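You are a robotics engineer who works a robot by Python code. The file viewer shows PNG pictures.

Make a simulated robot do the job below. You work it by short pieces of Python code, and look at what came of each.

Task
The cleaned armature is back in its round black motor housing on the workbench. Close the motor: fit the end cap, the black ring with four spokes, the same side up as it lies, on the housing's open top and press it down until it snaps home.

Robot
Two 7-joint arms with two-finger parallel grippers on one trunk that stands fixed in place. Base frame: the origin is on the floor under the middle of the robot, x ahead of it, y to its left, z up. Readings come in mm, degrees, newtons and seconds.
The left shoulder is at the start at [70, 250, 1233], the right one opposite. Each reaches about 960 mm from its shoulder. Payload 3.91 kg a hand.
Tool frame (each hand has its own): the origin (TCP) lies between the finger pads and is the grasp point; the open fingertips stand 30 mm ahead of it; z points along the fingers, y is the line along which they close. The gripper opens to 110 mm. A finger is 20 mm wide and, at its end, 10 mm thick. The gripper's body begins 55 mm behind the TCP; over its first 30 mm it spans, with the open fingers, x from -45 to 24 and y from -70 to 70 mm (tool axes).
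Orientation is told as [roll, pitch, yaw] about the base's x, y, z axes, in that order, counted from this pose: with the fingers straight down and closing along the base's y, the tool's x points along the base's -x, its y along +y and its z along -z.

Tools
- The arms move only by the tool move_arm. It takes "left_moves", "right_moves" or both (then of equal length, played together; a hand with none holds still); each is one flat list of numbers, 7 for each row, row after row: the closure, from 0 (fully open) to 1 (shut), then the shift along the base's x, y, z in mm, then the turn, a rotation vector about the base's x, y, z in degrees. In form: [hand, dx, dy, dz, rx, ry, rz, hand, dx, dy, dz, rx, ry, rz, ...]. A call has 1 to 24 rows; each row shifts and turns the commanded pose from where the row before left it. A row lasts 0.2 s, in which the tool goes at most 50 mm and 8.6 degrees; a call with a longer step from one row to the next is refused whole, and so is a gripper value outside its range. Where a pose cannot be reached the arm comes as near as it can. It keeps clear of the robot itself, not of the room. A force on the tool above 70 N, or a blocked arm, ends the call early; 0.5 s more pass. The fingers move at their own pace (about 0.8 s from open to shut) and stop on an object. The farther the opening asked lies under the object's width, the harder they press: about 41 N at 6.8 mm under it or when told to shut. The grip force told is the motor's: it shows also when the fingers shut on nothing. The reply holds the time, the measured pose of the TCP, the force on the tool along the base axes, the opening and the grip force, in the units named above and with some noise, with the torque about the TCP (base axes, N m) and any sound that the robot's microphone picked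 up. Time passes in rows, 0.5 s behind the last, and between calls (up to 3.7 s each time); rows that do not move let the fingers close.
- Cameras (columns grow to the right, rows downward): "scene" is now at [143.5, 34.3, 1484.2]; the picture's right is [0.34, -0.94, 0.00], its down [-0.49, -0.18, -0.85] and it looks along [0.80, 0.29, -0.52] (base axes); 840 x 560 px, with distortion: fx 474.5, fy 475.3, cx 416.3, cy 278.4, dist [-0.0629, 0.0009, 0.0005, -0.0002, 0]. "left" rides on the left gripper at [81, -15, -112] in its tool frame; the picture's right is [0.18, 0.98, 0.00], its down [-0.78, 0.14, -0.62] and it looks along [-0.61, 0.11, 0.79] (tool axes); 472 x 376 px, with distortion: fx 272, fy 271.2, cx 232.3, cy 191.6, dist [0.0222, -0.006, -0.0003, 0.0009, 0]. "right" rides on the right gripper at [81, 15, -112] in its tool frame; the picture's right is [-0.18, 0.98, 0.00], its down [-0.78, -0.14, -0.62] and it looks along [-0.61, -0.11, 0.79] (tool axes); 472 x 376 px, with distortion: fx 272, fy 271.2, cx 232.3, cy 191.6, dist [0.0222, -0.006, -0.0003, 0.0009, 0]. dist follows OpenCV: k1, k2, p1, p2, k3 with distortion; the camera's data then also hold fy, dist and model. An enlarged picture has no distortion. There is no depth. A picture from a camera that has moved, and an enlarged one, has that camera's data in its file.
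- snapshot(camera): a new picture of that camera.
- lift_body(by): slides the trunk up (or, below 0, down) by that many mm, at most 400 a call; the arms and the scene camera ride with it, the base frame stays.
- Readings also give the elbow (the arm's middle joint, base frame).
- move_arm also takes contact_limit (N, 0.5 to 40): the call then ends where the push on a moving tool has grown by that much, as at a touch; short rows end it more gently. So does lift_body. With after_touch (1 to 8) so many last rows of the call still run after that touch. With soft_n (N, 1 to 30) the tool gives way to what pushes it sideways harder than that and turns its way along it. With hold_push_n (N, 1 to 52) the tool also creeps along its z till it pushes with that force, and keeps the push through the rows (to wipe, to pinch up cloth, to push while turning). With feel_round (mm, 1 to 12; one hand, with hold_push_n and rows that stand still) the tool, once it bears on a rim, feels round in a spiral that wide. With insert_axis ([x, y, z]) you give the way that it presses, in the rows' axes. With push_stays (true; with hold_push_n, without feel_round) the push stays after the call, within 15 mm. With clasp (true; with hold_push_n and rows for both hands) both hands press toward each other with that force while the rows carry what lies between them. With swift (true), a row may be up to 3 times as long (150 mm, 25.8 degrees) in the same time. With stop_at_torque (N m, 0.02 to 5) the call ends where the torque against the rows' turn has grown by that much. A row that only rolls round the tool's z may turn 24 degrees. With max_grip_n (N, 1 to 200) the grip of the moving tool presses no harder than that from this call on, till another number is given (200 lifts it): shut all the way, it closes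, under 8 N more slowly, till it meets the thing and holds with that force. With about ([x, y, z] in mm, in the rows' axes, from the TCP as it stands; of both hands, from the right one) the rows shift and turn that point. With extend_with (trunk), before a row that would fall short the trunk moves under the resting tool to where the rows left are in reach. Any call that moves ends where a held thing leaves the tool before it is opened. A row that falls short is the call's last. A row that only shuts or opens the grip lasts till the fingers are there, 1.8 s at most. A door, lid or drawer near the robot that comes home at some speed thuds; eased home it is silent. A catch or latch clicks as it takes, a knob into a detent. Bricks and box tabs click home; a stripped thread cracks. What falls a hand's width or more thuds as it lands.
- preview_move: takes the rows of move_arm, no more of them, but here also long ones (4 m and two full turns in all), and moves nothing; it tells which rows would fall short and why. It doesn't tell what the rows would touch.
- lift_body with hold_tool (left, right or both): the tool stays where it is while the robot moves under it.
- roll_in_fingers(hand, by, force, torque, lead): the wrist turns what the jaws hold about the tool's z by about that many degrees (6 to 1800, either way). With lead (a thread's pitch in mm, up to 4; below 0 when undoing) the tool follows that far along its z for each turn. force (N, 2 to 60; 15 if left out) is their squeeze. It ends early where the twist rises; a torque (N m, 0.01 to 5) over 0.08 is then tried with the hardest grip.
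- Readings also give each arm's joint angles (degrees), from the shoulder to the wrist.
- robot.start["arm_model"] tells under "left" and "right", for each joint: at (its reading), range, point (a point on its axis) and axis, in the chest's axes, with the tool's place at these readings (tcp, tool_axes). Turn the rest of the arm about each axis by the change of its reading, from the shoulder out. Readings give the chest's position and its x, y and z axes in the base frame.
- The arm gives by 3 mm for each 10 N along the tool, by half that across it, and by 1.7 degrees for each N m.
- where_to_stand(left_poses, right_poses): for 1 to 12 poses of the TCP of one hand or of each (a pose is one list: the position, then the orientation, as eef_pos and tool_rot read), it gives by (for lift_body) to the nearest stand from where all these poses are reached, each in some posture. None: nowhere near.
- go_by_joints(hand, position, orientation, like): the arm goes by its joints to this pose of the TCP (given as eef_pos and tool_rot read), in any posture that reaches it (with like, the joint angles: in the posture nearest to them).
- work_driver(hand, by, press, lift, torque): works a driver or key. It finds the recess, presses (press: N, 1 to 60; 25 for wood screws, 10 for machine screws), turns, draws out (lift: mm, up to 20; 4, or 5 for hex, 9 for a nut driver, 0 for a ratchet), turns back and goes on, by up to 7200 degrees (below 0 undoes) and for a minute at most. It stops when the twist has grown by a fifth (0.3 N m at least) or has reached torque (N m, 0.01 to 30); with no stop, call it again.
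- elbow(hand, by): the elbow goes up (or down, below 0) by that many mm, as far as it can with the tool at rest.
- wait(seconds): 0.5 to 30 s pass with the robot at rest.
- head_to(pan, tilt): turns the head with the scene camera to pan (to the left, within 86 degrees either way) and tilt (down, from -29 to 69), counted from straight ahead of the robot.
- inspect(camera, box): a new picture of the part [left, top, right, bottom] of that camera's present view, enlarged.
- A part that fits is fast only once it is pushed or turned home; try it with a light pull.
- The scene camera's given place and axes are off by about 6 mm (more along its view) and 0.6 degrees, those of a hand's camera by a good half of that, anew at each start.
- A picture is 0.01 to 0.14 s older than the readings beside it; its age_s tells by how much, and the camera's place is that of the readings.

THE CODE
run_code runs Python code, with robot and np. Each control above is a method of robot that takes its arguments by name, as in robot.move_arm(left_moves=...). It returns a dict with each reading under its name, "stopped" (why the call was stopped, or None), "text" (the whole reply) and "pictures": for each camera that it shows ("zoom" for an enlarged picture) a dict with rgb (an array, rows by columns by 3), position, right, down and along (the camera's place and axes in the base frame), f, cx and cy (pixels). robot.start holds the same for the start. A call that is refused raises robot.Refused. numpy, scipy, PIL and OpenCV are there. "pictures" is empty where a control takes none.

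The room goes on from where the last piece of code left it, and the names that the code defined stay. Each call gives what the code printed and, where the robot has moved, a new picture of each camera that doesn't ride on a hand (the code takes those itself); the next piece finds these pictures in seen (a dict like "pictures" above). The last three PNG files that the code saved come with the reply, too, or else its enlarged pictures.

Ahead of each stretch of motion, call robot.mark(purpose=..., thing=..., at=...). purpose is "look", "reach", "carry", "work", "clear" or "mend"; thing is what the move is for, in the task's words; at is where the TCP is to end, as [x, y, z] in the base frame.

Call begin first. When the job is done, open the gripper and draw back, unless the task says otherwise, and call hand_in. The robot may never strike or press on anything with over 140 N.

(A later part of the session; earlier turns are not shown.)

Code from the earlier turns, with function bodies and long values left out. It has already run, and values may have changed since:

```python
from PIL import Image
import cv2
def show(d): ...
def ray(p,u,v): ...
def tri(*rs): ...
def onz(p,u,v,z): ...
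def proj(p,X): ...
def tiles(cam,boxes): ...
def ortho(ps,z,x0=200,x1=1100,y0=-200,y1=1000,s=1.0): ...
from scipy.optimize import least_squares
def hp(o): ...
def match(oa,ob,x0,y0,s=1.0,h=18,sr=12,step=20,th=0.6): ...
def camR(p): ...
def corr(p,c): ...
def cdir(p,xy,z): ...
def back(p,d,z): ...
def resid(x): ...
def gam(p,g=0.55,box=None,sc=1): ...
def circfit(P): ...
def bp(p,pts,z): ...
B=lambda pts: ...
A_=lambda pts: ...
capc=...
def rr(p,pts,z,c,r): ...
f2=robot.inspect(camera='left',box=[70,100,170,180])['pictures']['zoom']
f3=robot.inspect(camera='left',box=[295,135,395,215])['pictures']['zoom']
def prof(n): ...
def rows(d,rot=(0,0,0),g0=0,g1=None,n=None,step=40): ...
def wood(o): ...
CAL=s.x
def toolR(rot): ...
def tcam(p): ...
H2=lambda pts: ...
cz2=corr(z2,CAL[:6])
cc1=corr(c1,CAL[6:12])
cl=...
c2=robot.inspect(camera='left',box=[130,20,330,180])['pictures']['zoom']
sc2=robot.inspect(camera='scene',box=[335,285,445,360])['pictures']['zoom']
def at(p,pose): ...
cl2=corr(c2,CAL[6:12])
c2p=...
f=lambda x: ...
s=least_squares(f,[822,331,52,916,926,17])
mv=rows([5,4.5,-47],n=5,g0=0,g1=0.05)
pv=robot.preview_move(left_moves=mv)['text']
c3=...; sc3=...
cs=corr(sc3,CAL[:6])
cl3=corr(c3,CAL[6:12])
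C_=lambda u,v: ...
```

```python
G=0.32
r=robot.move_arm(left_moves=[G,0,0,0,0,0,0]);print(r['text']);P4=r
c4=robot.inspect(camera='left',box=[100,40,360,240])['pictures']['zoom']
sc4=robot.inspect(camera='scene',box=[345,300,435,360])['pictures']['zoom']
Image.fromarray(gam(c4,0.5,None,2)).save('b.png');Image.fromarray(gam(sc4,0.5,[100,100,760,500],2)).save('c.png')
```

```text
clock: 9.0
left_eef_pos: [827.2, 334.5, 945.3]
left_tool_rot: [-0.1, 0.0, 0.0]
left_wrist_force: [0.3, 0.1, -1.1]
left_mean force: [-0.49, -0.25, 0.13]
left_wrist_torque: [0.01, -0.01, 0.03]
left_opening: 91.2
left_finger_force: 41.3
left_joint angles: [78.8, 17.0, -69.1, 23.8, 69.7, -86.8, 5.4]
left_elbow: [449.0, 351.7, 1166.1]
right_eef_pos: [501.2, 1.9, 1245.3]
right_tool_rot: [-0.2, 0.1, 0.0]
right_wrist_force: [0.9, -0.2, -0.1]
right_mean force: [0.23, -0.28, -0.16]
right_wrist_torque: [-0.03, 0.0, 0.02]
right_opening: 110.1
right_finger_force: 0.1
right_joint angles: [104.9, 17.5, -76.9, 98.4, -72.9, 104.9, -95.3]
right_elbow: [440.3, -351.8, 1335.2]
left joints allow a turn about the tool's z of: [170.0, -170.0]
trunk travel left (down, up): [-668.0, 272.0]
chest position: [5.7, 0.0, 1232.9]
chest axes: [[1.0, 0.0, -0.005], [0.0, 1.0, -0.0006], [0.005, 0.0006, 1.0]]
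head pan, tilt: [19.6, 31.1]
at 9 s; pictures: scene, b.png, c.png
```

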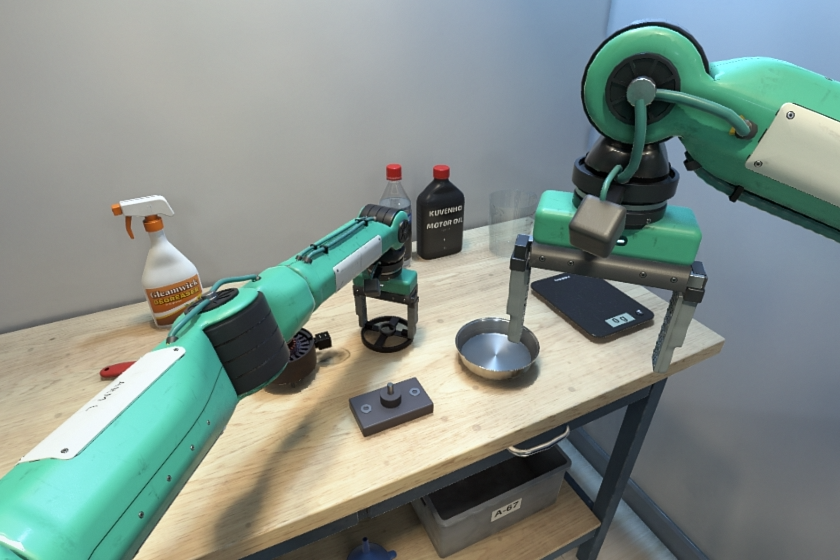

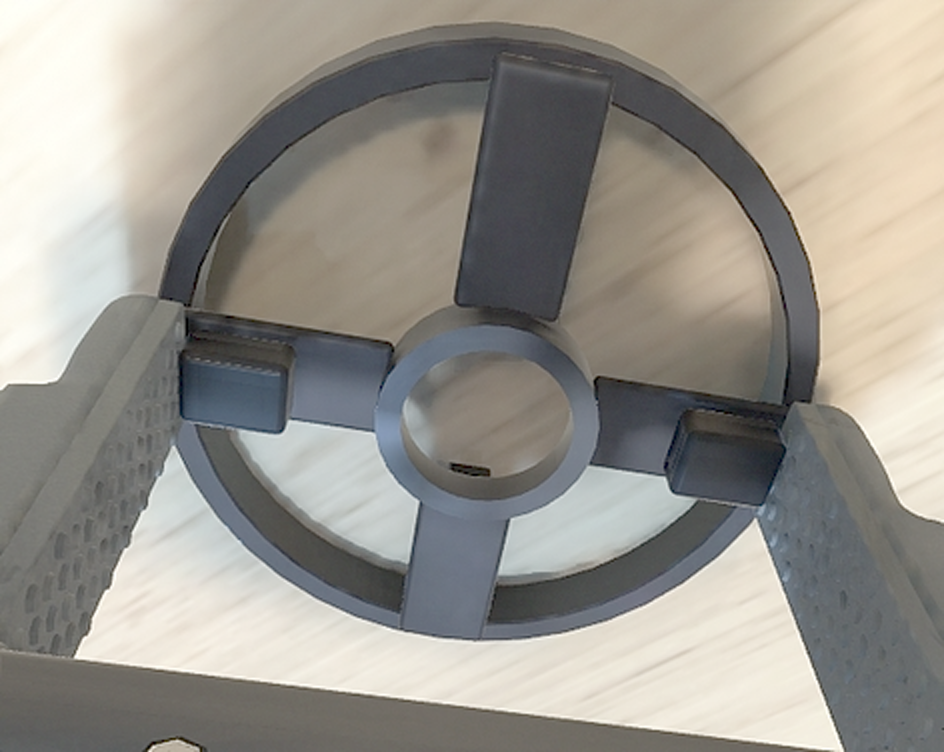

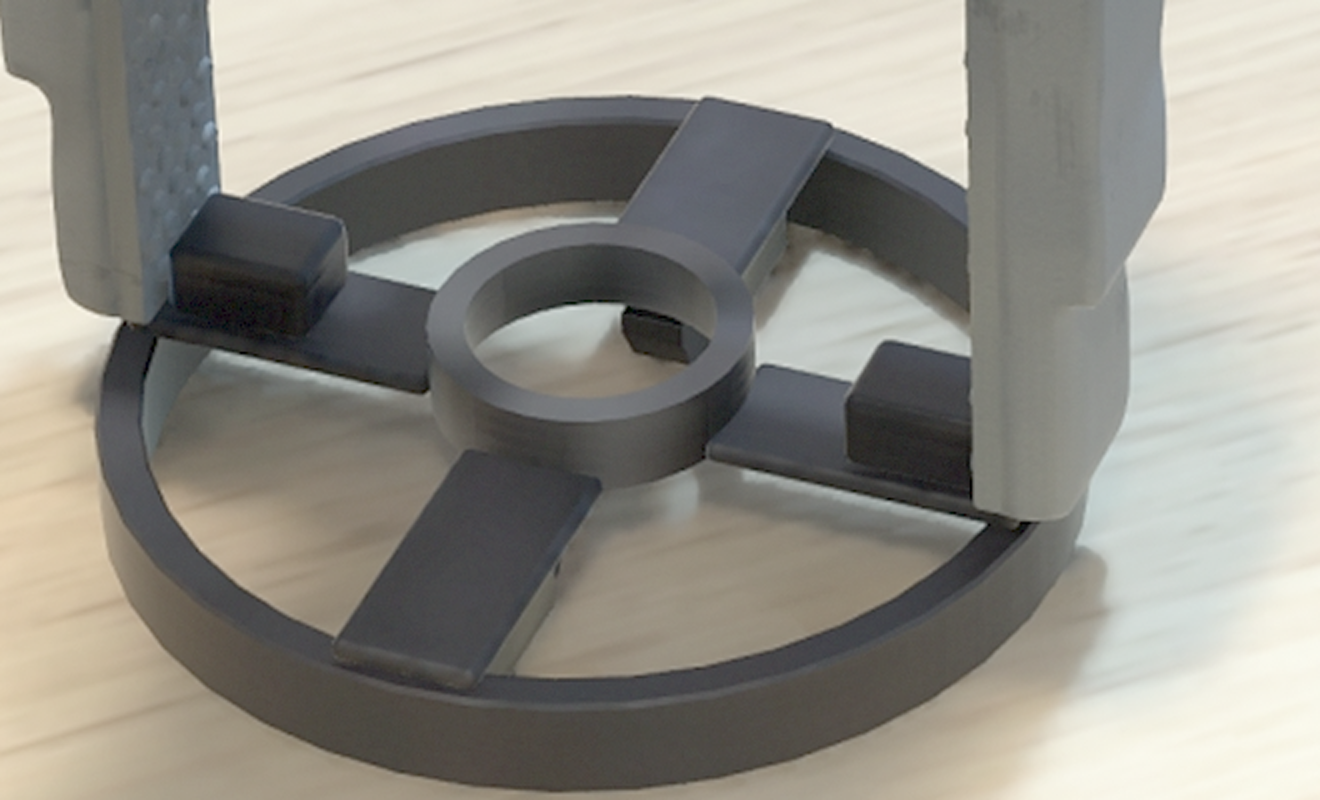

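```python
D=np.array([-156,128.5,0.]);up=np.array([0,0,1.])
cp=[0*D,0.04*D+110*up,0.45*D+125*up,D+97*up]
t=np.r_[0,np.cumsum(prof(13))]
pts=np.array([(1-u)**3*cp[0]+3*u*(1-u)**2*cp[1]+3*u*u*(1-u)*cp[2]+u**3*cp[3] for u in t]);print(pts.round(0))
mv=[float(v) for d in np.diff(pts,axis=0) for v in [G,*d,0,0,0]]
pv=robot.preview_move(left_moves=mv)['text'];print(pv)
if 'every row' in pv:
    robot.mark(purpose='carry',thing='end cap',at=[671,463,1010])
    r=robot.move_arm(left_moves=mv);print(r['text']);P5=r
    c5=robot.inspect(camera='left',box=[100,20,360,220])['pictures']['zoom']
    sc5=robot.inspect(camera='scene',box=[230,300,345,385])['pictures']['zoom']
    Image.fromarray(gam(c5,0.5,None,2)).save('b.png');Image.fromarray(gam(sc5,0.5,[100,0,760,500],2)).save('c.png')
```

```text
[[  -0.    0.    0.]
 [  -1.    1.   15.]
 [  -4.    3.   33.]
 [  -9.    7.   51.]
 [ -17.   14.   69.]
 [ -27.   22.   84.]
 [ -41.   33.   96.]
 [ -56.   46.  104.]
 [ -74.   61.  108.]
 [ -93.   76.  109.]
 [-111.   92.  108.]
 [-129.  106.  105.]
 [-144.  119.  101.]
 [-156.  128.   97.]]
every row is in reach
clock: 12.6
left_eef_pos: [669.0, 462.4, 1042.5]
left_tool_rot: [-0.1, 0.0, 0.1]
left_wrist_force: [0.0, 0.4, -0.8]
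left_wrist_torque: [-0.02, -0.02, 0.0]
left_opening: 91.2
left_finger_force: 41.2
left_joint angles: [75.0, 54.2, -65.4, 76.4, 78.4, -99.5, 19.5]
left_elbow: [313.1, 562.3, 1176.4]
right_eef_pos: [500.7, 2.9, 1244.8]
right_tool_rot: [-0.2, 0.0, 0.0]
right_wrist_force: [0.5, 0.4, 0.7]
right_wrist_torque: [0.02, 0.01, 0.0]
right_opening: 110.1
right_finger_force: 0.0
right_joint angles: [104.8, 17.6, -76.9, 98.4, -73.0, 104.9, -95.4]
right_elbow: [440.3, -351.8, 1335.2]
left joints allow a turn about the tool's z of: [190.0, -150.0]
trunk travel left (down, up): [-668.0, 272.0]
chest position: [5.1, 1.8, 1233.1]
chest axes: [[1.0, 0.0001, -0.0042], [-0.0001, 1.0, -0.0016], [0.0042, 0.0016, 1.0]]
head pan, tilt: [19.6, 31.1]
at 13 s; pictures: scene, b.png, c.png
```

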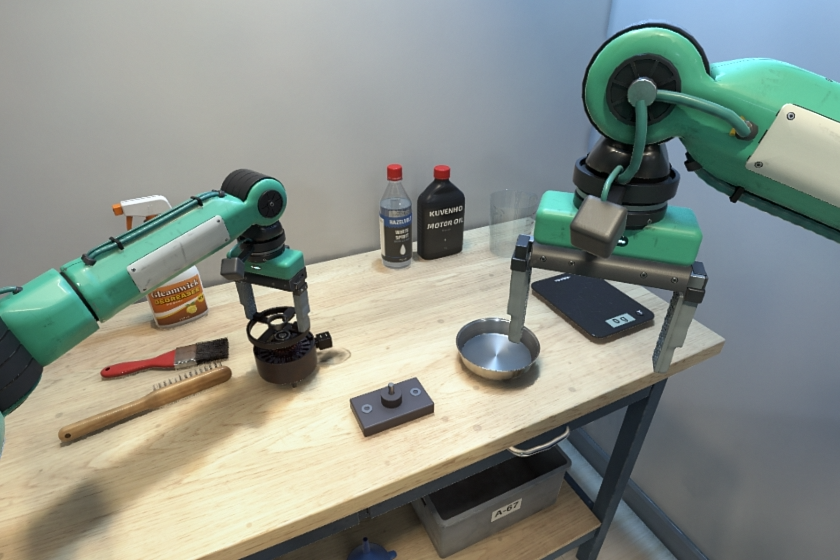

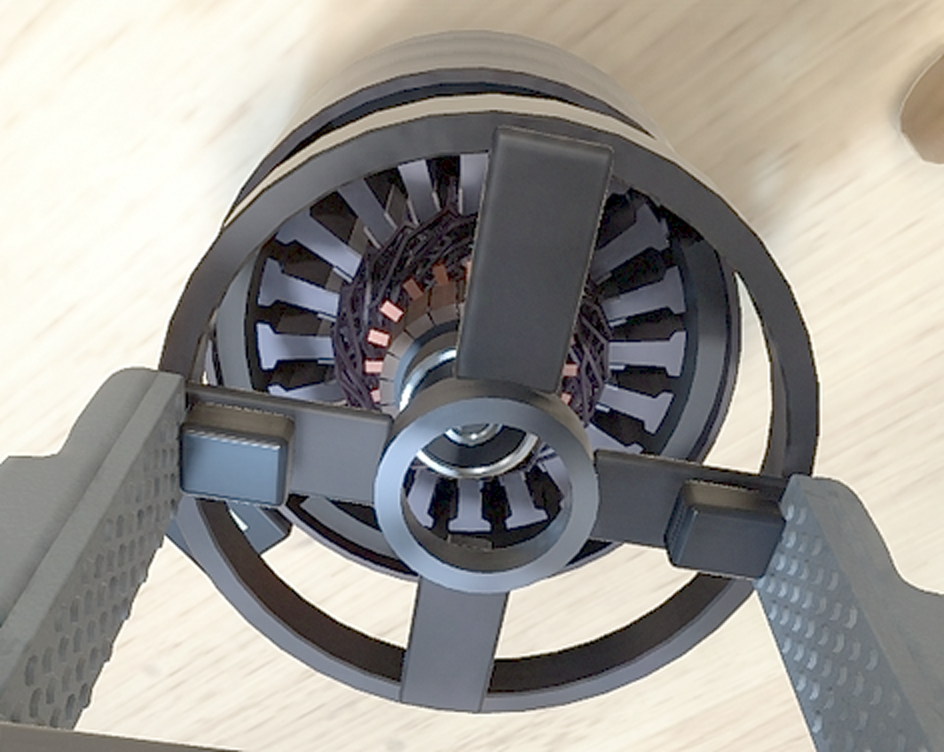

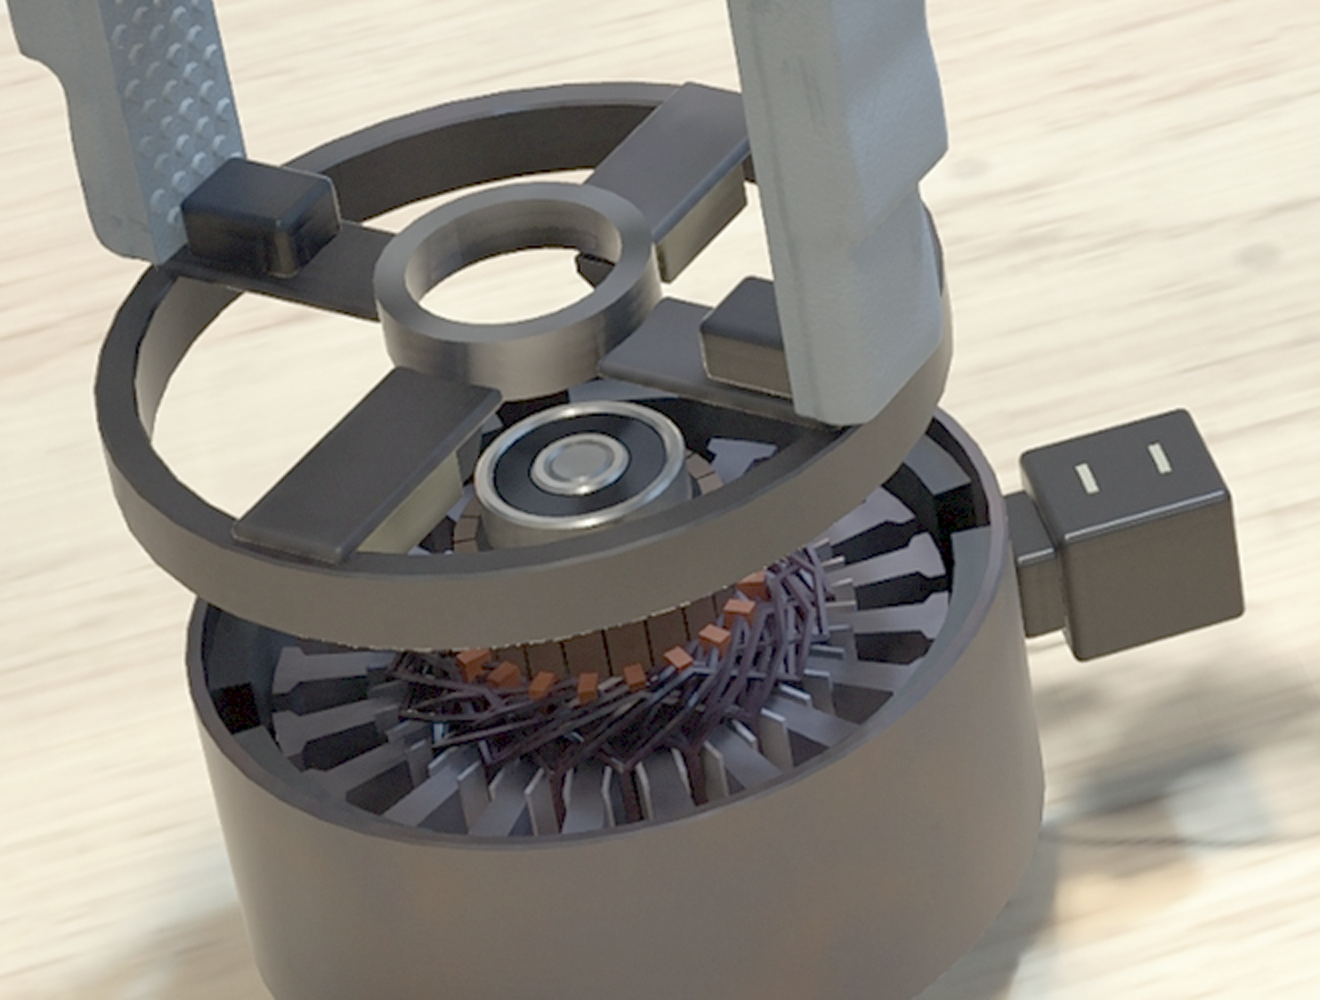

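```python
cs=corr(sc5,CAL[:6]);cl5=corr(c5,CAL[6:12])
E=lambda pts:[(100+(u+.5)/2-.5,(v+.5)/2-.5) for u,v in pts]
print('hub',tri(ray(cs,*E([(514,261)])[0]),ray(cl5,*H2([(487,497)])[0])))
print('brg',tri(ray(cs,*E([(580,464)])[0]),ray(cl5,*H2([(473,416)])[0])))
dS={'hub':E([(375,280),(420,215),(540,182),(620,198),(653,240),(600,312),(490,342),(410,325)]),
'brg':E([(475,482),(510,425),(598,400),(660,414),(685,448),(645,505),(565,529),(500,515)]),
'ctop':E([(95,390),(135,283),(330,143),(480,95),(620,81),(780,463),(640,530),(500,566),(400,573),(200,532),(120,465)]),
'htop':E([(186,660),(220,755),(330,825),(500,851),(640,838),(780,792),(900,715),(985,610),(1006,530),(975,440)])}
dL={'hub':H2([(375,495),(410,425),(490,398),(565,428),(597,495),(562,565),(485,592),(408,562)]),
'brg':H2([(398,410),(415,372),(450,350),(420,460),(470,479),(520,463)]),
'ctop':H2([(162,360),(210,245),(320,150),(470,112),(660,153),(760,240),(817,400),(720,630),(620,692),(490,712),(340,682),(240,612)]),
'htop':H2([(240,195),(310,117),(400,77),(480,67),(560,79),(630,115),(741,330),(722,430),(400,575),(330,548),(204,370)])}
def refine(p,c,R,z,pts,w=3):
    # subpixel edge along the normal of the fitted circle near picked points
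    g=cv2.GaussianBlur(gam(p,0.5).astype(np.float32),(0,0),0.7);out=[]
    for u,v in pts:
        P=onz(p,u,v,z);a0=np.arctan2(P[1]-c[1],P[0]-c[0])
        for a in a0+np.radians([-4,-2,0,2,4]):
            q=proj(p,[[c[0]+R*np.cos(b),c[1]+R*np.sin(b),z] for b in(a,a+.01)]);t=q[1]-q[0];n=np.array([t[1],-t[0]])/np.linalg.norm(t)
            ss=np.arange(-w,w+.01,.1);uv=(q[0]+ss[:,None]*n).astype(np.float32)
            from scipy.ndimage import map_coordinates as mc
            val=mc(g.mean(2),[uv[:,1],uv[:,0]],order=3);k=np.abs(np.gradient(val)).argmax()
            if 0<k<len(ss)-1: out.append(uv[k])
    return out
def fit2(ps,ds,k,x0):
    f=lambda x:np.concatenate([rr(p,d[k],x[2],x[:2],x[3]) for p,d in zip(ps,ds)])
    s=least_squares(f,x0);x=s.x
    cen=[];out=[]
    for p,d in zip(ps,ds):
        c,R,_=circfit(bp(p,d[k],x[2]));pts=refine(p,c,R,x[2],d[k],1.8)
        s2=least_squares(lambda y:rr(p,pts,x[2],y[:2],y[2]),[*c,R],loss='soft_l1',f_scale=.1);y=s2.x
        out.append((y.round(2),s2.fun.std().round(2)));dd=np.r_[y[:2],x[2]]-p['position'];cen.append((p['position'],dd/np.linalg.norm(dd)))
    print(k,x.round(1),tri(*cen),out);return cen
CEN={}
for k,x0 in [('hub',[665,457,1020,17]),('ctop',[665,457,1011,52]),('brg',[665,457,990,13]),('htop',[665,457,971,52])]: CEN[k]=fit2((cs,cl5),(dS,dL),k,x0)
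```

```text
hub (array([ 665.5,  462.6, 1019.7]), [0.8, 0.8])
brg (array([668.5, 460.7, 985.7]), [0.7, 0.7])
hub [ 665.8  462.6 1020.    17. ] (array([ 666.1,  462.7, 1019.6]), [0.5, 0.5]) [(array([666.26, 462.28,  17.06]), np.float64(0.1)), (array([665.37, 462.91,  17.31]), np.float64(0.06))]
ctop [ 664.3  462.4 1013.1   51.3] (array([ 665. ,  462.7, 1012.2]), [0.4, 0.4]) [(array([664.4 , 461.85,  50.82]), np.float64(0.29)), (array([664.13, 462.8 ,  51.91]), np.float64(0.06))]
brg [668.3 460.1 986.5  13.1] (array([668.1, 460.2, 986.4]), [0.5, 0.5]) [(array([668.52, 459.96,  13.19]), np.float64(0.05)), (array([667.5 , 460.53,  13.01]), np.float64(0.26))]
htop [667.1 460.  968.1  52.3] (array([667.8, 460.1, 967.4]), [0.6, 0.6]) [(array([667.8 , 459.35,  52.04]), np.float64(0.13)), (array([666.95, 460.4 ,  52.41]), np.float64(0.14))]
at 13 s; pictures: none, as the robot has not moved
```

```python
mv=[G,1.0,-1.1,-4,0,0,0, G,0.8,-1.0,-5,0,0,0, G,0.4,-0.4,-5,0,0,0, G,0,0,-4.5,0,0,0, G,0,0,-3,0,0,0]
r=robot.move_arm(left_moves=mv,contact_limit=5);print(r['text']);P6=r
c6=robot.inspect(camera='left',box=[100,20,360,220])['pictures']['zoom']
c6h=robot.inspect(camera='left',box=[190,108,280,180])['pictures']['zoom']
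sc6=robot.inspect(camera='scene',box=[230,300,345,385])['pictures']['zoom']
Image.fromarray(gam(c6h,0.5,None,2)).save('a.png');Image.fromarray(gam(c6,0.5,None,2)).save('b.png');Image.fromarray(gam(sc6,0.5,[100,0,760,500],2)).save('c.png')
```

```text
clock: 14.1
left_eef_pos: [671.7, 458.6, 1021.0]
left_tool_rot: [-0.1, 0.0, 0.1]
left_wrist_force: [0.1, 0.5, -0.9]
left_wrist_torque: [0.0, 0.01, -0.01]
left_opening: 91.2
left_finger_force: 40.7
left_joint angles: [73.2, 53.5, -65.7, 75.9, 77.6, -97.5, 19.4]
left_elbow: [316.3, 562.5, 1168.3]
right_eef_pos: [500.7, 2.7, 1244.8]
right_tool_rot: [-0.2, 0.0, 0.0]
right_wrist_force: [0.2, 0.8, 0.0]
right_wrist_torque: [-0.02, 0.04, -0.04]
right_opening: 110.1
right_finger_force: 0.1
right_joint angles: [104.8, 17.6, -76.9, 98.4, -73.0, 104.9, -95.4]
right_elbow: [440.3, -351.8, 1335.2]
left joints allow a turn about the tool's z of: [190.0, -150.0]
trunk travel left (down, up): [-668.0, 272.0]
chest position: [5.2, 1.7, 1233.1]
chest axes: [[1.0, 0.0, -0.0043], [0.0, 1.0, -0.0015], [0.0043, 0.0015, 1.0]]
head pan, tilt: [19.6, 31.1]
at 14 s; pictures: scene, a.png, b.png, c.png
```

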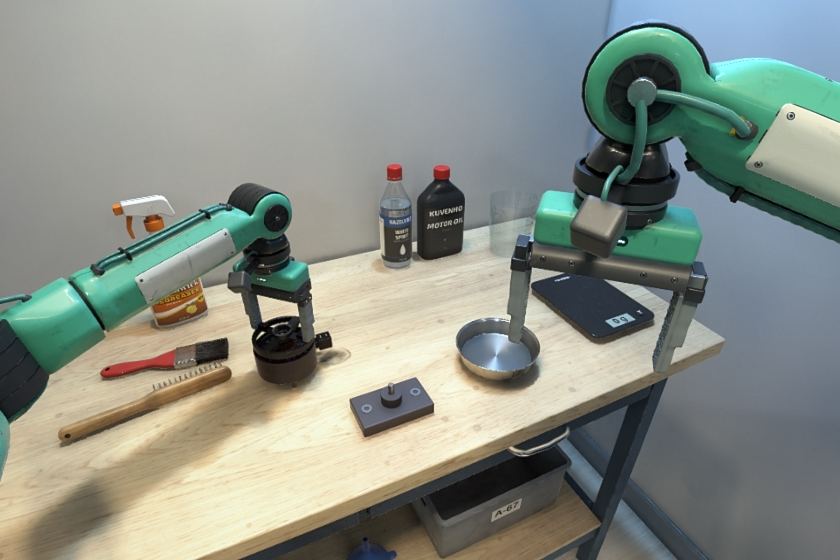

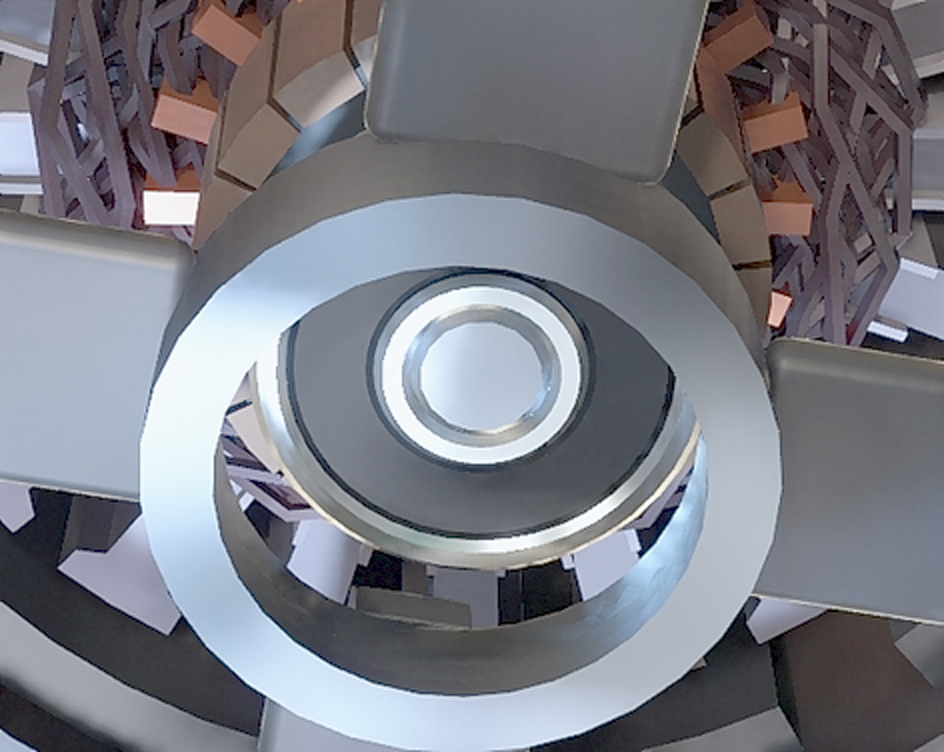

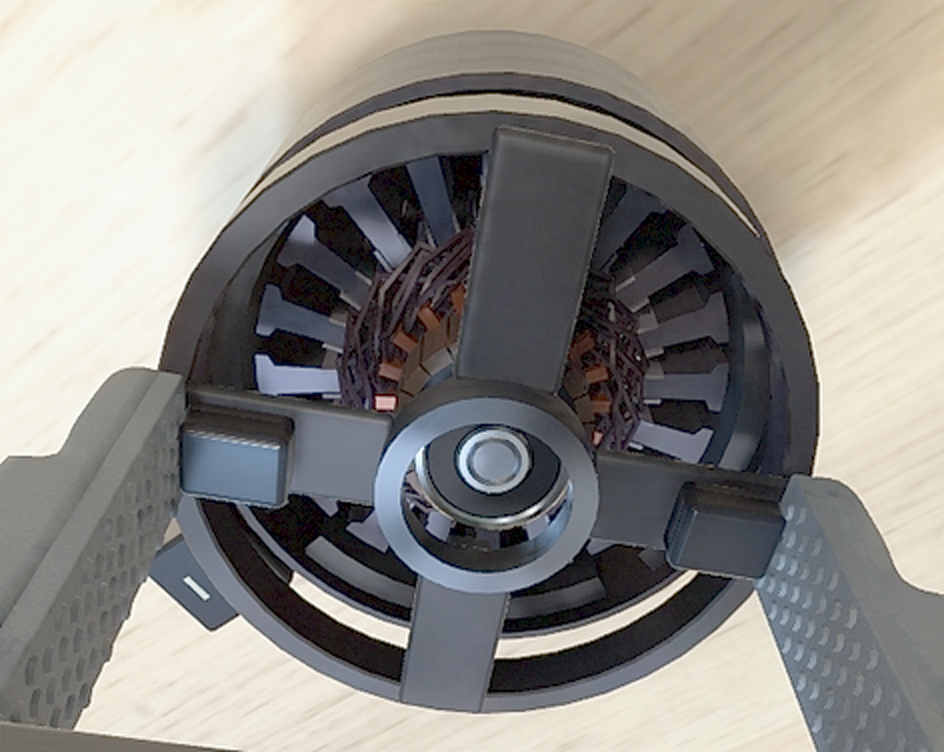

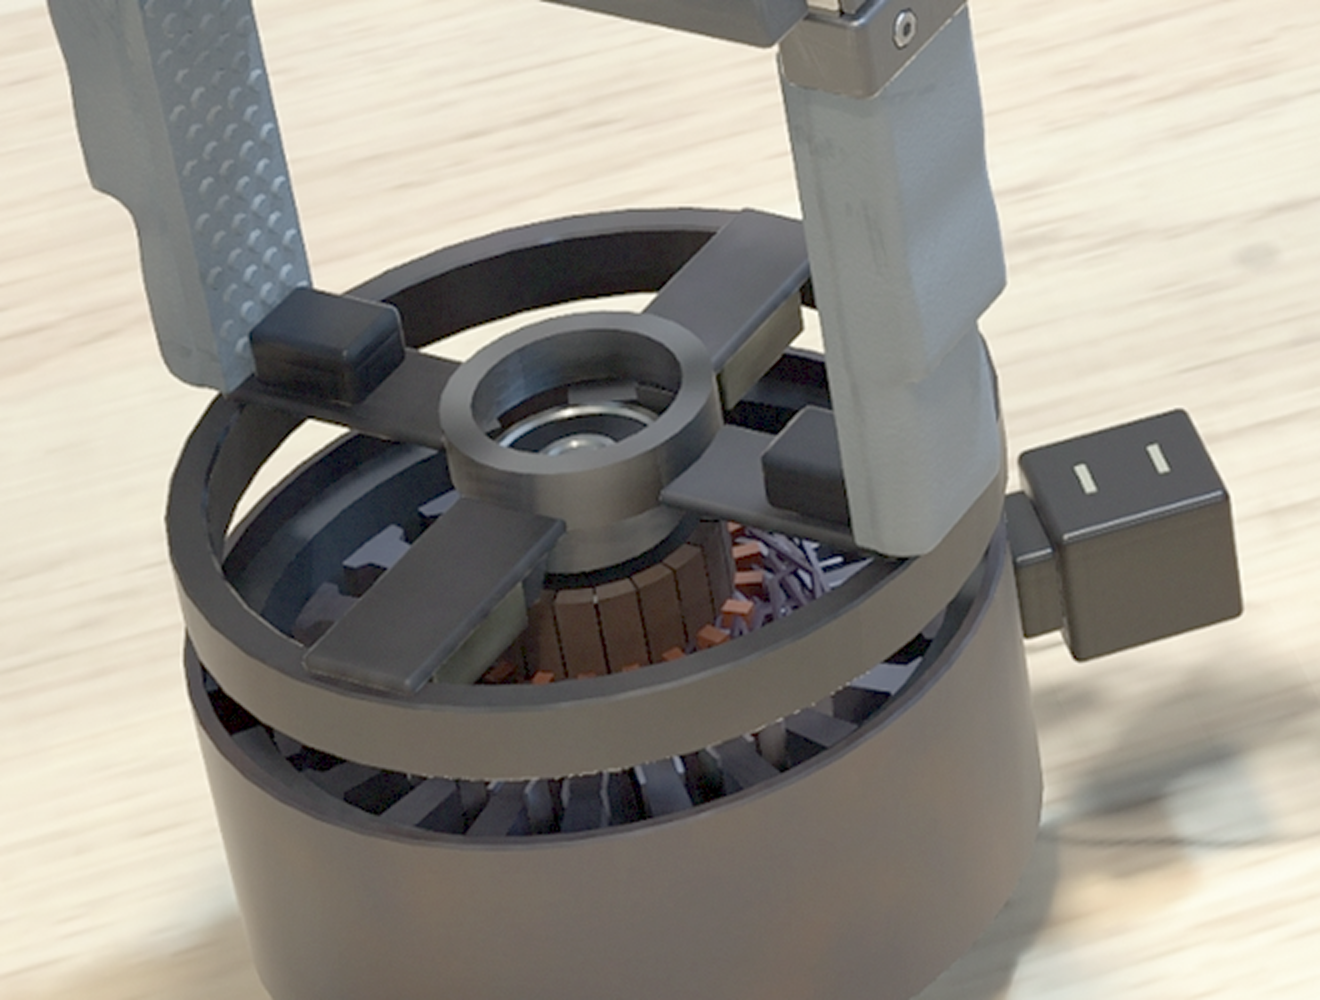

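```python
cs=corr(sc6,CAL[:6]);cl6=corr(c6,CAL[6:12]);cl6h=corr(c6h,CAL[6:12])
dS6={'hub':E([(439,408),(482,343),(602,311),(680,327),(714,368),(662,441),(552,473),(474,455)]),'brg':[(u-.5,v) for u,v in dS['brg']]}
dL6={'hub':H2([(140,470),(205,295),(330,215),(465,192),(650,250),(745,345),(781,470),(715,650),(600,735),(300,720),(190,630)])}
ch=fit2((cs,cl6h),(dS6,dL6),'hub',[668,460,998,17])
print('brg',tri(ray(cs,*E([(579,464)])[0]),ray(cl6h,*H2([(481,377)])[0])))
c,R,_=circfit(bp(cl6h,H2([(382,375),(481,286),(581,375),(481,465)]),986));print(c,R)
c,R,_=circfit(bp(cl6h,H2([(250,380),(290,480),(380,549),(480,569),(600,541),(680,468)]),986));print(c,R)
# hub's lower inner edge
for z in (988,989,990):
    c,R,_=circfit(bp(cl6h,H2([(225,450),(255,535),(340,602),(470,630),(600,593),(680,503)]),z));print(z,c,R)
```

```text
hub [668.4 458.3 999.1  17.2] (array([668.8, 458.4, 998.5]), [0.3, 0.3]) [(array([668.51, 457.81,  17.02]), np.float64(0.07)), (array([668.09, 458.44,  17.25]), np.float64(0.06))]
brg (array([667.7, 459.4, 987.1]), [0.4, 0.4])
[667.89184639 459.72639581] 5.717038673933478
[667.52647964 459.68006964] 13.285224587894565
988 [670.42796624 458.93425538] 13.687077946472437
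989 [669.87391097 458.83260226] 13.59166690415948
990 [669.3198557  458.73094914] 13.496255861879405
at 14 s; pictures: none, as the robot has not moved
```

```python
mv=[G,-0.9,1.2,-0.8,0,0,0]+[G,0,0,-1.6,0,0,0]*8
r=robot.move_arm(left_moves=mv,contact_limit=6);print(r['text']);P7=r
def look():
    a=robot.inspect(camera='left',box=[190,108,280,180])['pictures']['zoom']
    b=robot.inspect(camera='left',box=[100,20,360,220])['pictures']['zoom']
    c=robot.inspect(camera='scene',box=[230,300,345,385])['pictures']['zoom']
    Image.fromarray(gam(a,0.5,None,2)).save('a.png');Image.fromarray(gam(b,0.5,None,2)).save('b.png');Image.fromarray(gam(c,0.5,[100,0,760,500],2)).save('c.png')
    return a,b,c
V7=look()
```

```text
clock: 16.6
left_eef_pos: [671.4, 459.8, 1010.8]
left_tool_rot: [-0.2, 0.0, 0.0]
left_wrist_force: [-1.0, -1.8, 1.6]
left_wrist_torque: [-0.06, -0.04, -0.03]
left_opening: 91.2
left_finger_force: 40.8
left_joint angles: [72.2, 53.6, -65.5, 75.8, 77.4, -96.6, 19.2]
left_elbow: [311.5, 561.7, 1163.1]
right_eef_pos: [500.6, 2.6, 1244.8]
right_tool_rot: [-0.2, 0.0, 0.0]
right_wrist_force: [-0.3, 0.8, -0.1]
right_wrist_torque: [-0.01, 0.04, -0.02]
right_opening: 110.1
right_finger_force: 0.0
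right_joint angles: [104.8, 17.5, -76.9, 98.3, -73.0, 104.9, -95.4]
right_elbow: [440.3, -351.8, 1335.2]
left joints allow a turn about the tool's z of: [190.0, -150.0]
trunk travel left (down, up): [-669.0, 271.0]
chest position: [3.6, 1.2, 1232.4]
chest axes: [[1.0, 0.0, -0.0039], [0.0, 1.0, -0.0011], [0.0039, 0.0011, 1.0]]
head pan, tilt: [19.6, 31.1]
heard: snap
stopped in row 9 (left hand): the force on the tool changed by as much as was asked; the commanded pose now lies on the row's line, as far along as the tool got
at 17 s; pictures: scene, a.png, b.png, c.png
```

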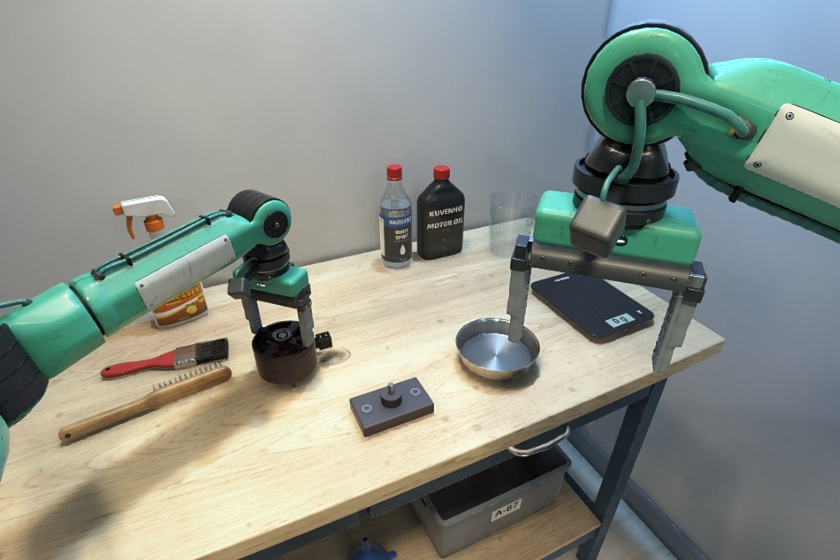

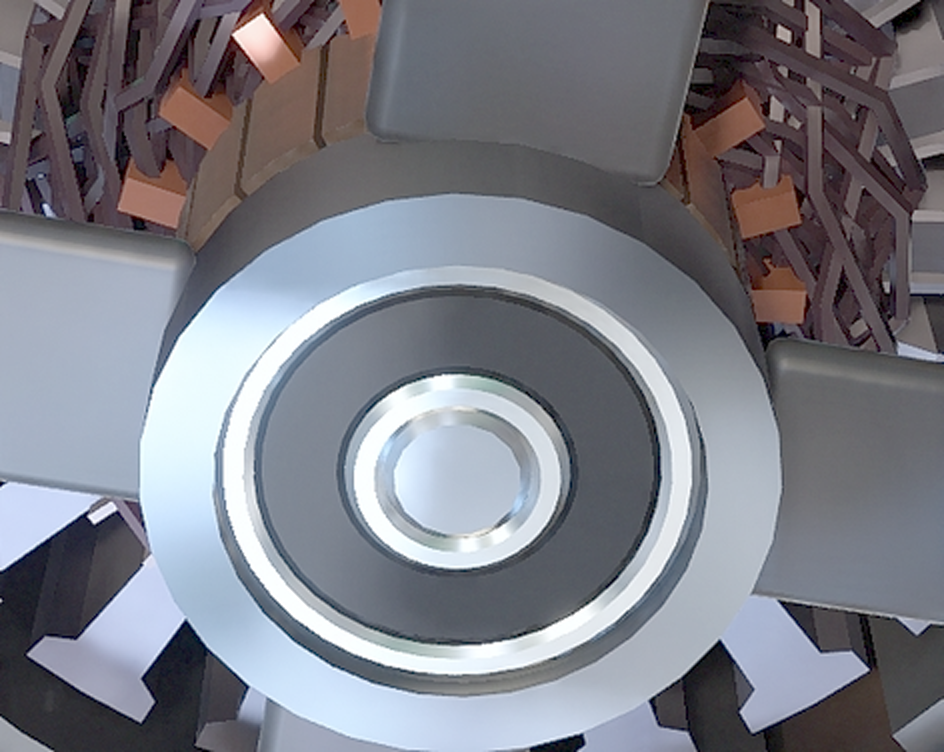

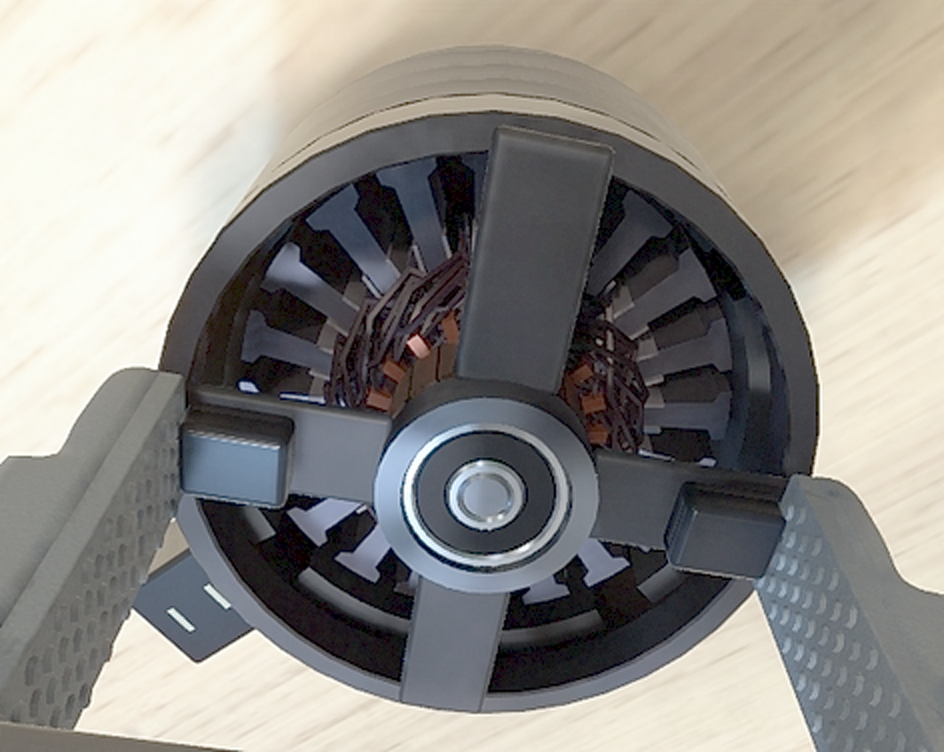

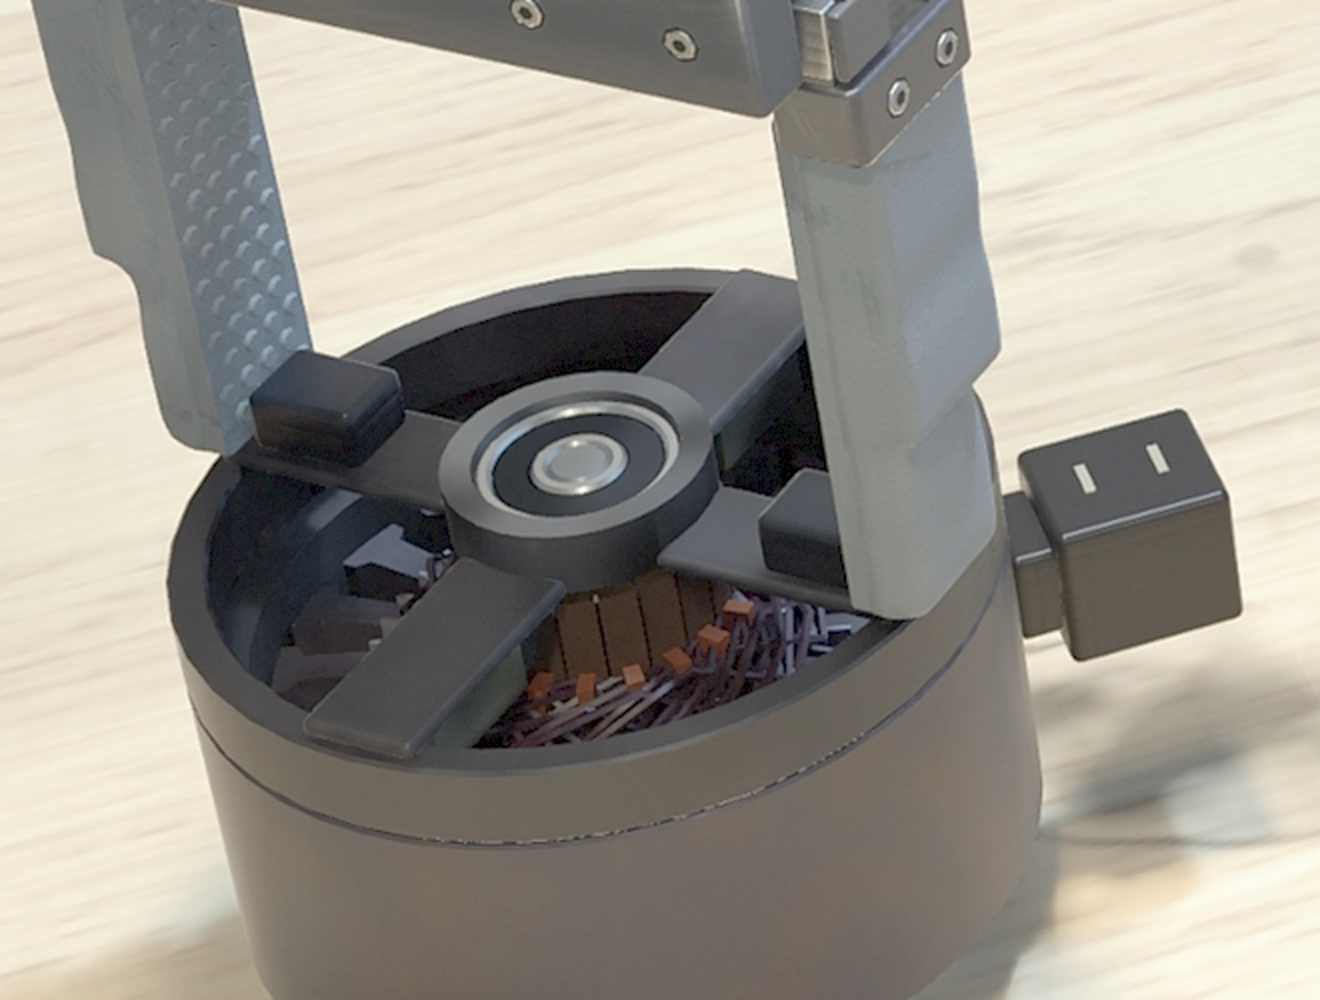

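```python
robot.mark(purpose='work',thing='end cap',at=[671,460,1010])
r=robot.move_arm(left_moves=[G,0,0,0,0,0,0]*5,hold_push_n=25);print(r['text']);P8=r
V8=look()
```

```text
clock: 17.9
left_eef_pos: [671.2, 459.8, 1010.7]
left_tool_rot: [-0.2, -0.5, 0.1]
left_wrist_force: [-1.4, 1.4, 25.5]
left_mean force: [-1.6, 0.09, 18.07]
left_wrist_torque: [-0.04, 0.08, -0.02]
left_opening: 91.2
left_finger_force: 40.9
left_joint angles: [71.9, 53.5, -65.3, 75.3, 77.1, -96.2, 18.8]
left_elbow: [313.0, 559.6, 1161.8]
right_eef_pos: [500.1, 0.5, 1245.5]
right_tool_rot: [-0.1, 0.0, 0.0]
right_wrist_force: [-0.5, -0.8, 0.0]
right_mean force: [0.02, 0.2, 0.0]
right_wrist_torque: [-0.03, -0.01, 0.01]
right_opening: 110.1
right_finger_force: 0.0
right_joint angles: [104.7, 17.5, -77.0, 98.1, -73.1, 104.8, -95.6]
right_elbow: [443.9, -351.9, 1335.8]
left joints allow a turn about the tool's z of: [190.0, -150.0]
trunk travel left (down, up): [-669.0, 271.0]
chest position: [1.3, -0.6, 1233.3]
chest axes: [[1.0, 0.0001, -0.0014], [-0.0001, 1.0, 0.0002], [0.0014, -0.0002, 1.0]]
head pan, tilt: [19.6, 31.1]
at 18 s; pictures: scene, a.png, b.png, c.png
```

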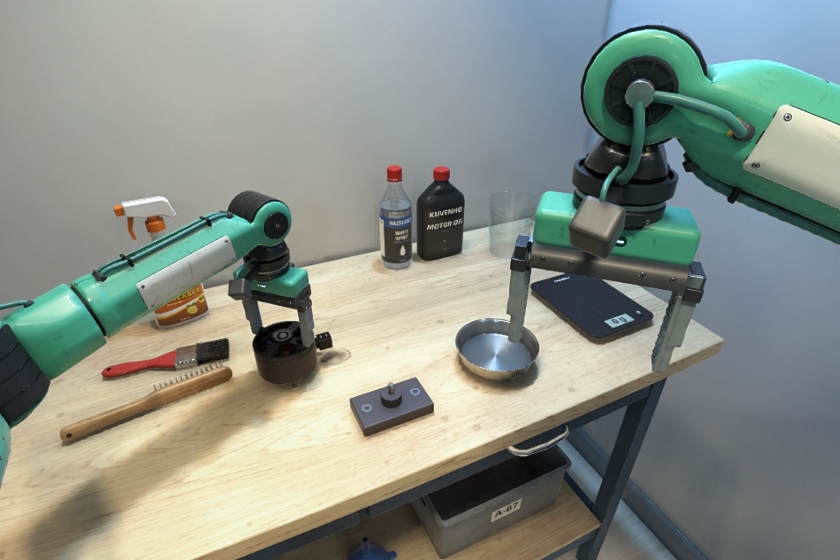

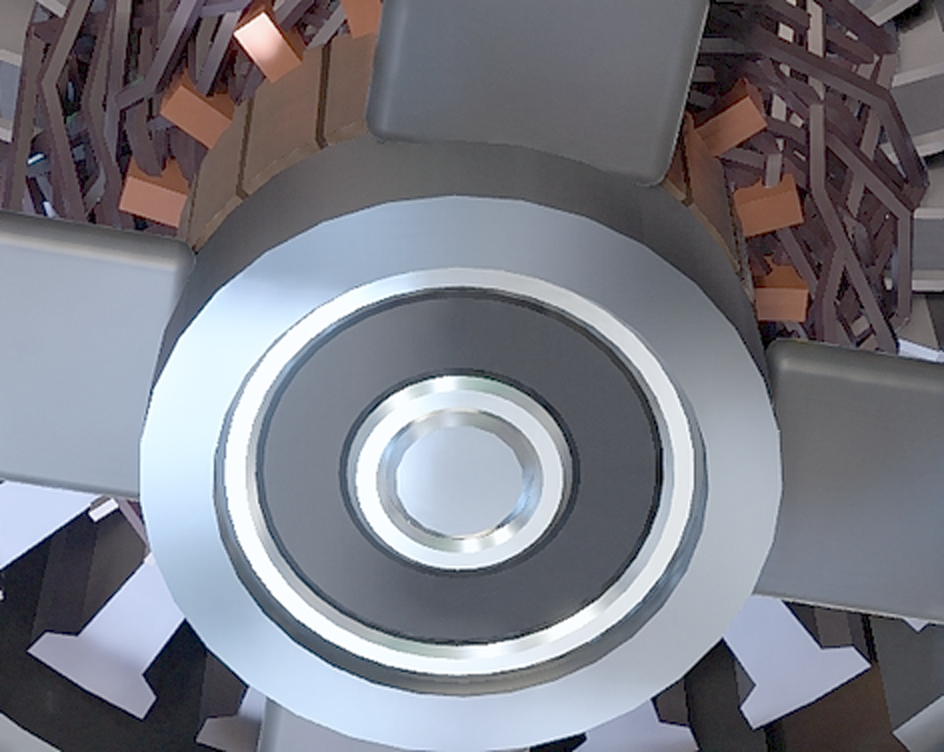

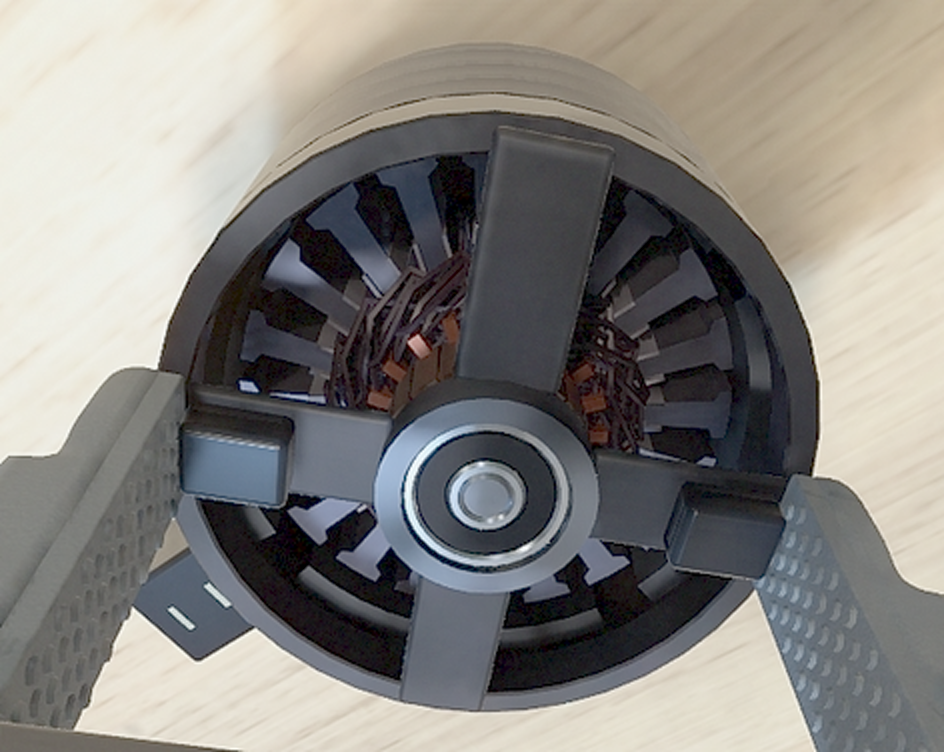

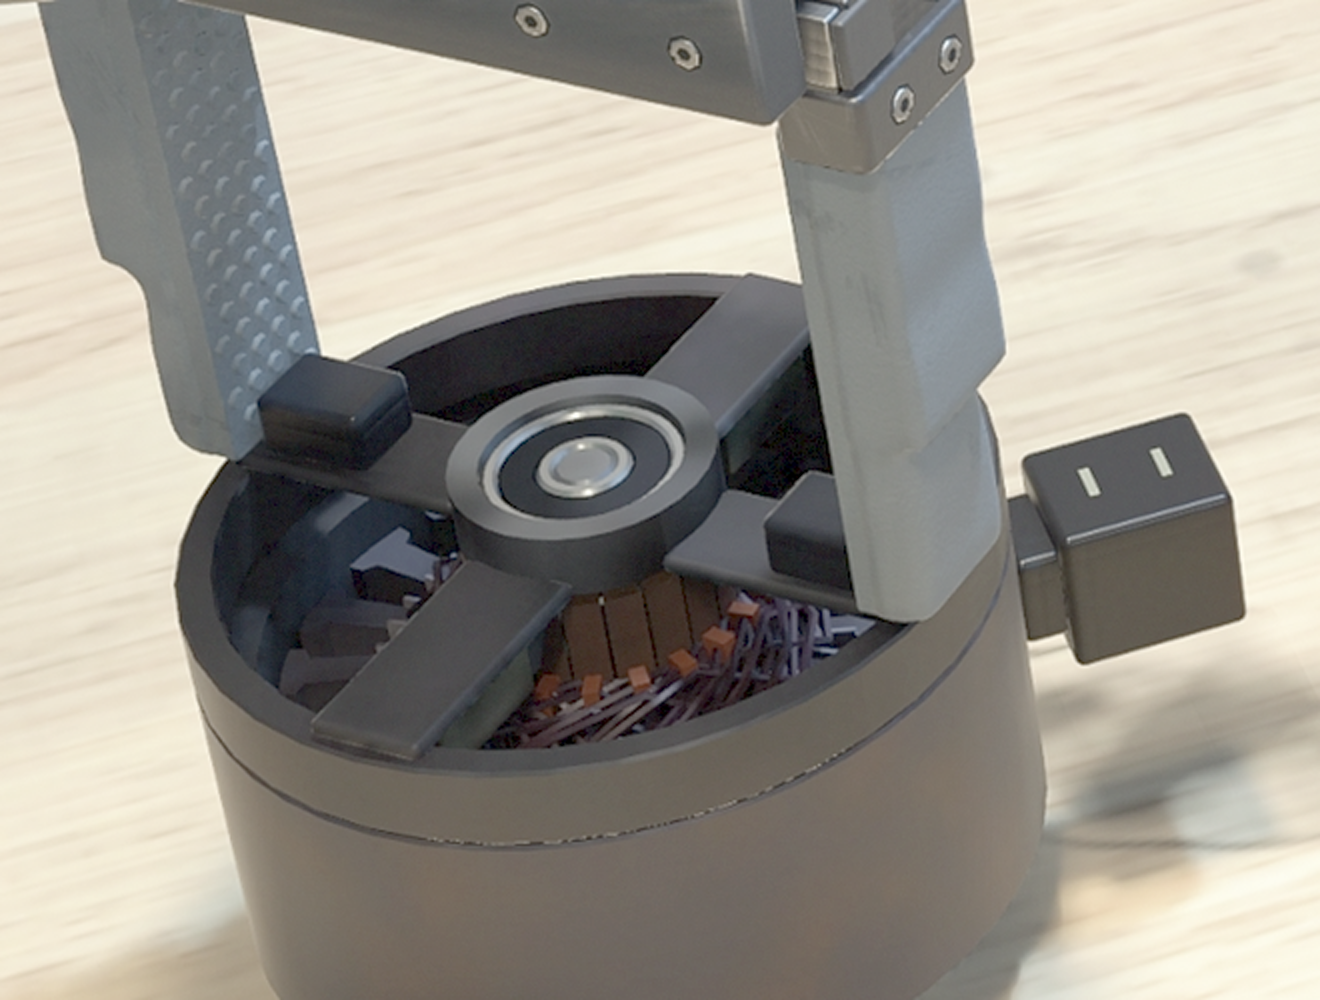

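```python
r=robot.wait(seconds=0.5);print({k:r[k] for k in r if k.startswith('left_')})
```

```text
{'left_eef_pos': [671.2, 459.8, 1010.7], 'left_tool_rot': [-0.2, -0.5, 0.1], 'left_wrist_force': [-3.2, 1.0, 25.1], 'left_mean force': [-2.46, 1.34, 25.68], 'left_wrist_torque': [0.01, 0.09, -0.04], 'left_opening': 91.2, 'left_finger_force': 40.9, 'left_joint angles': [71.9, 53.4, -65.3, 75.3, 77.1, -96.2, 18.8], 'left_elbow': [313.0, 559.6, 1161.8]}
at 18 s; pictures: scene
```

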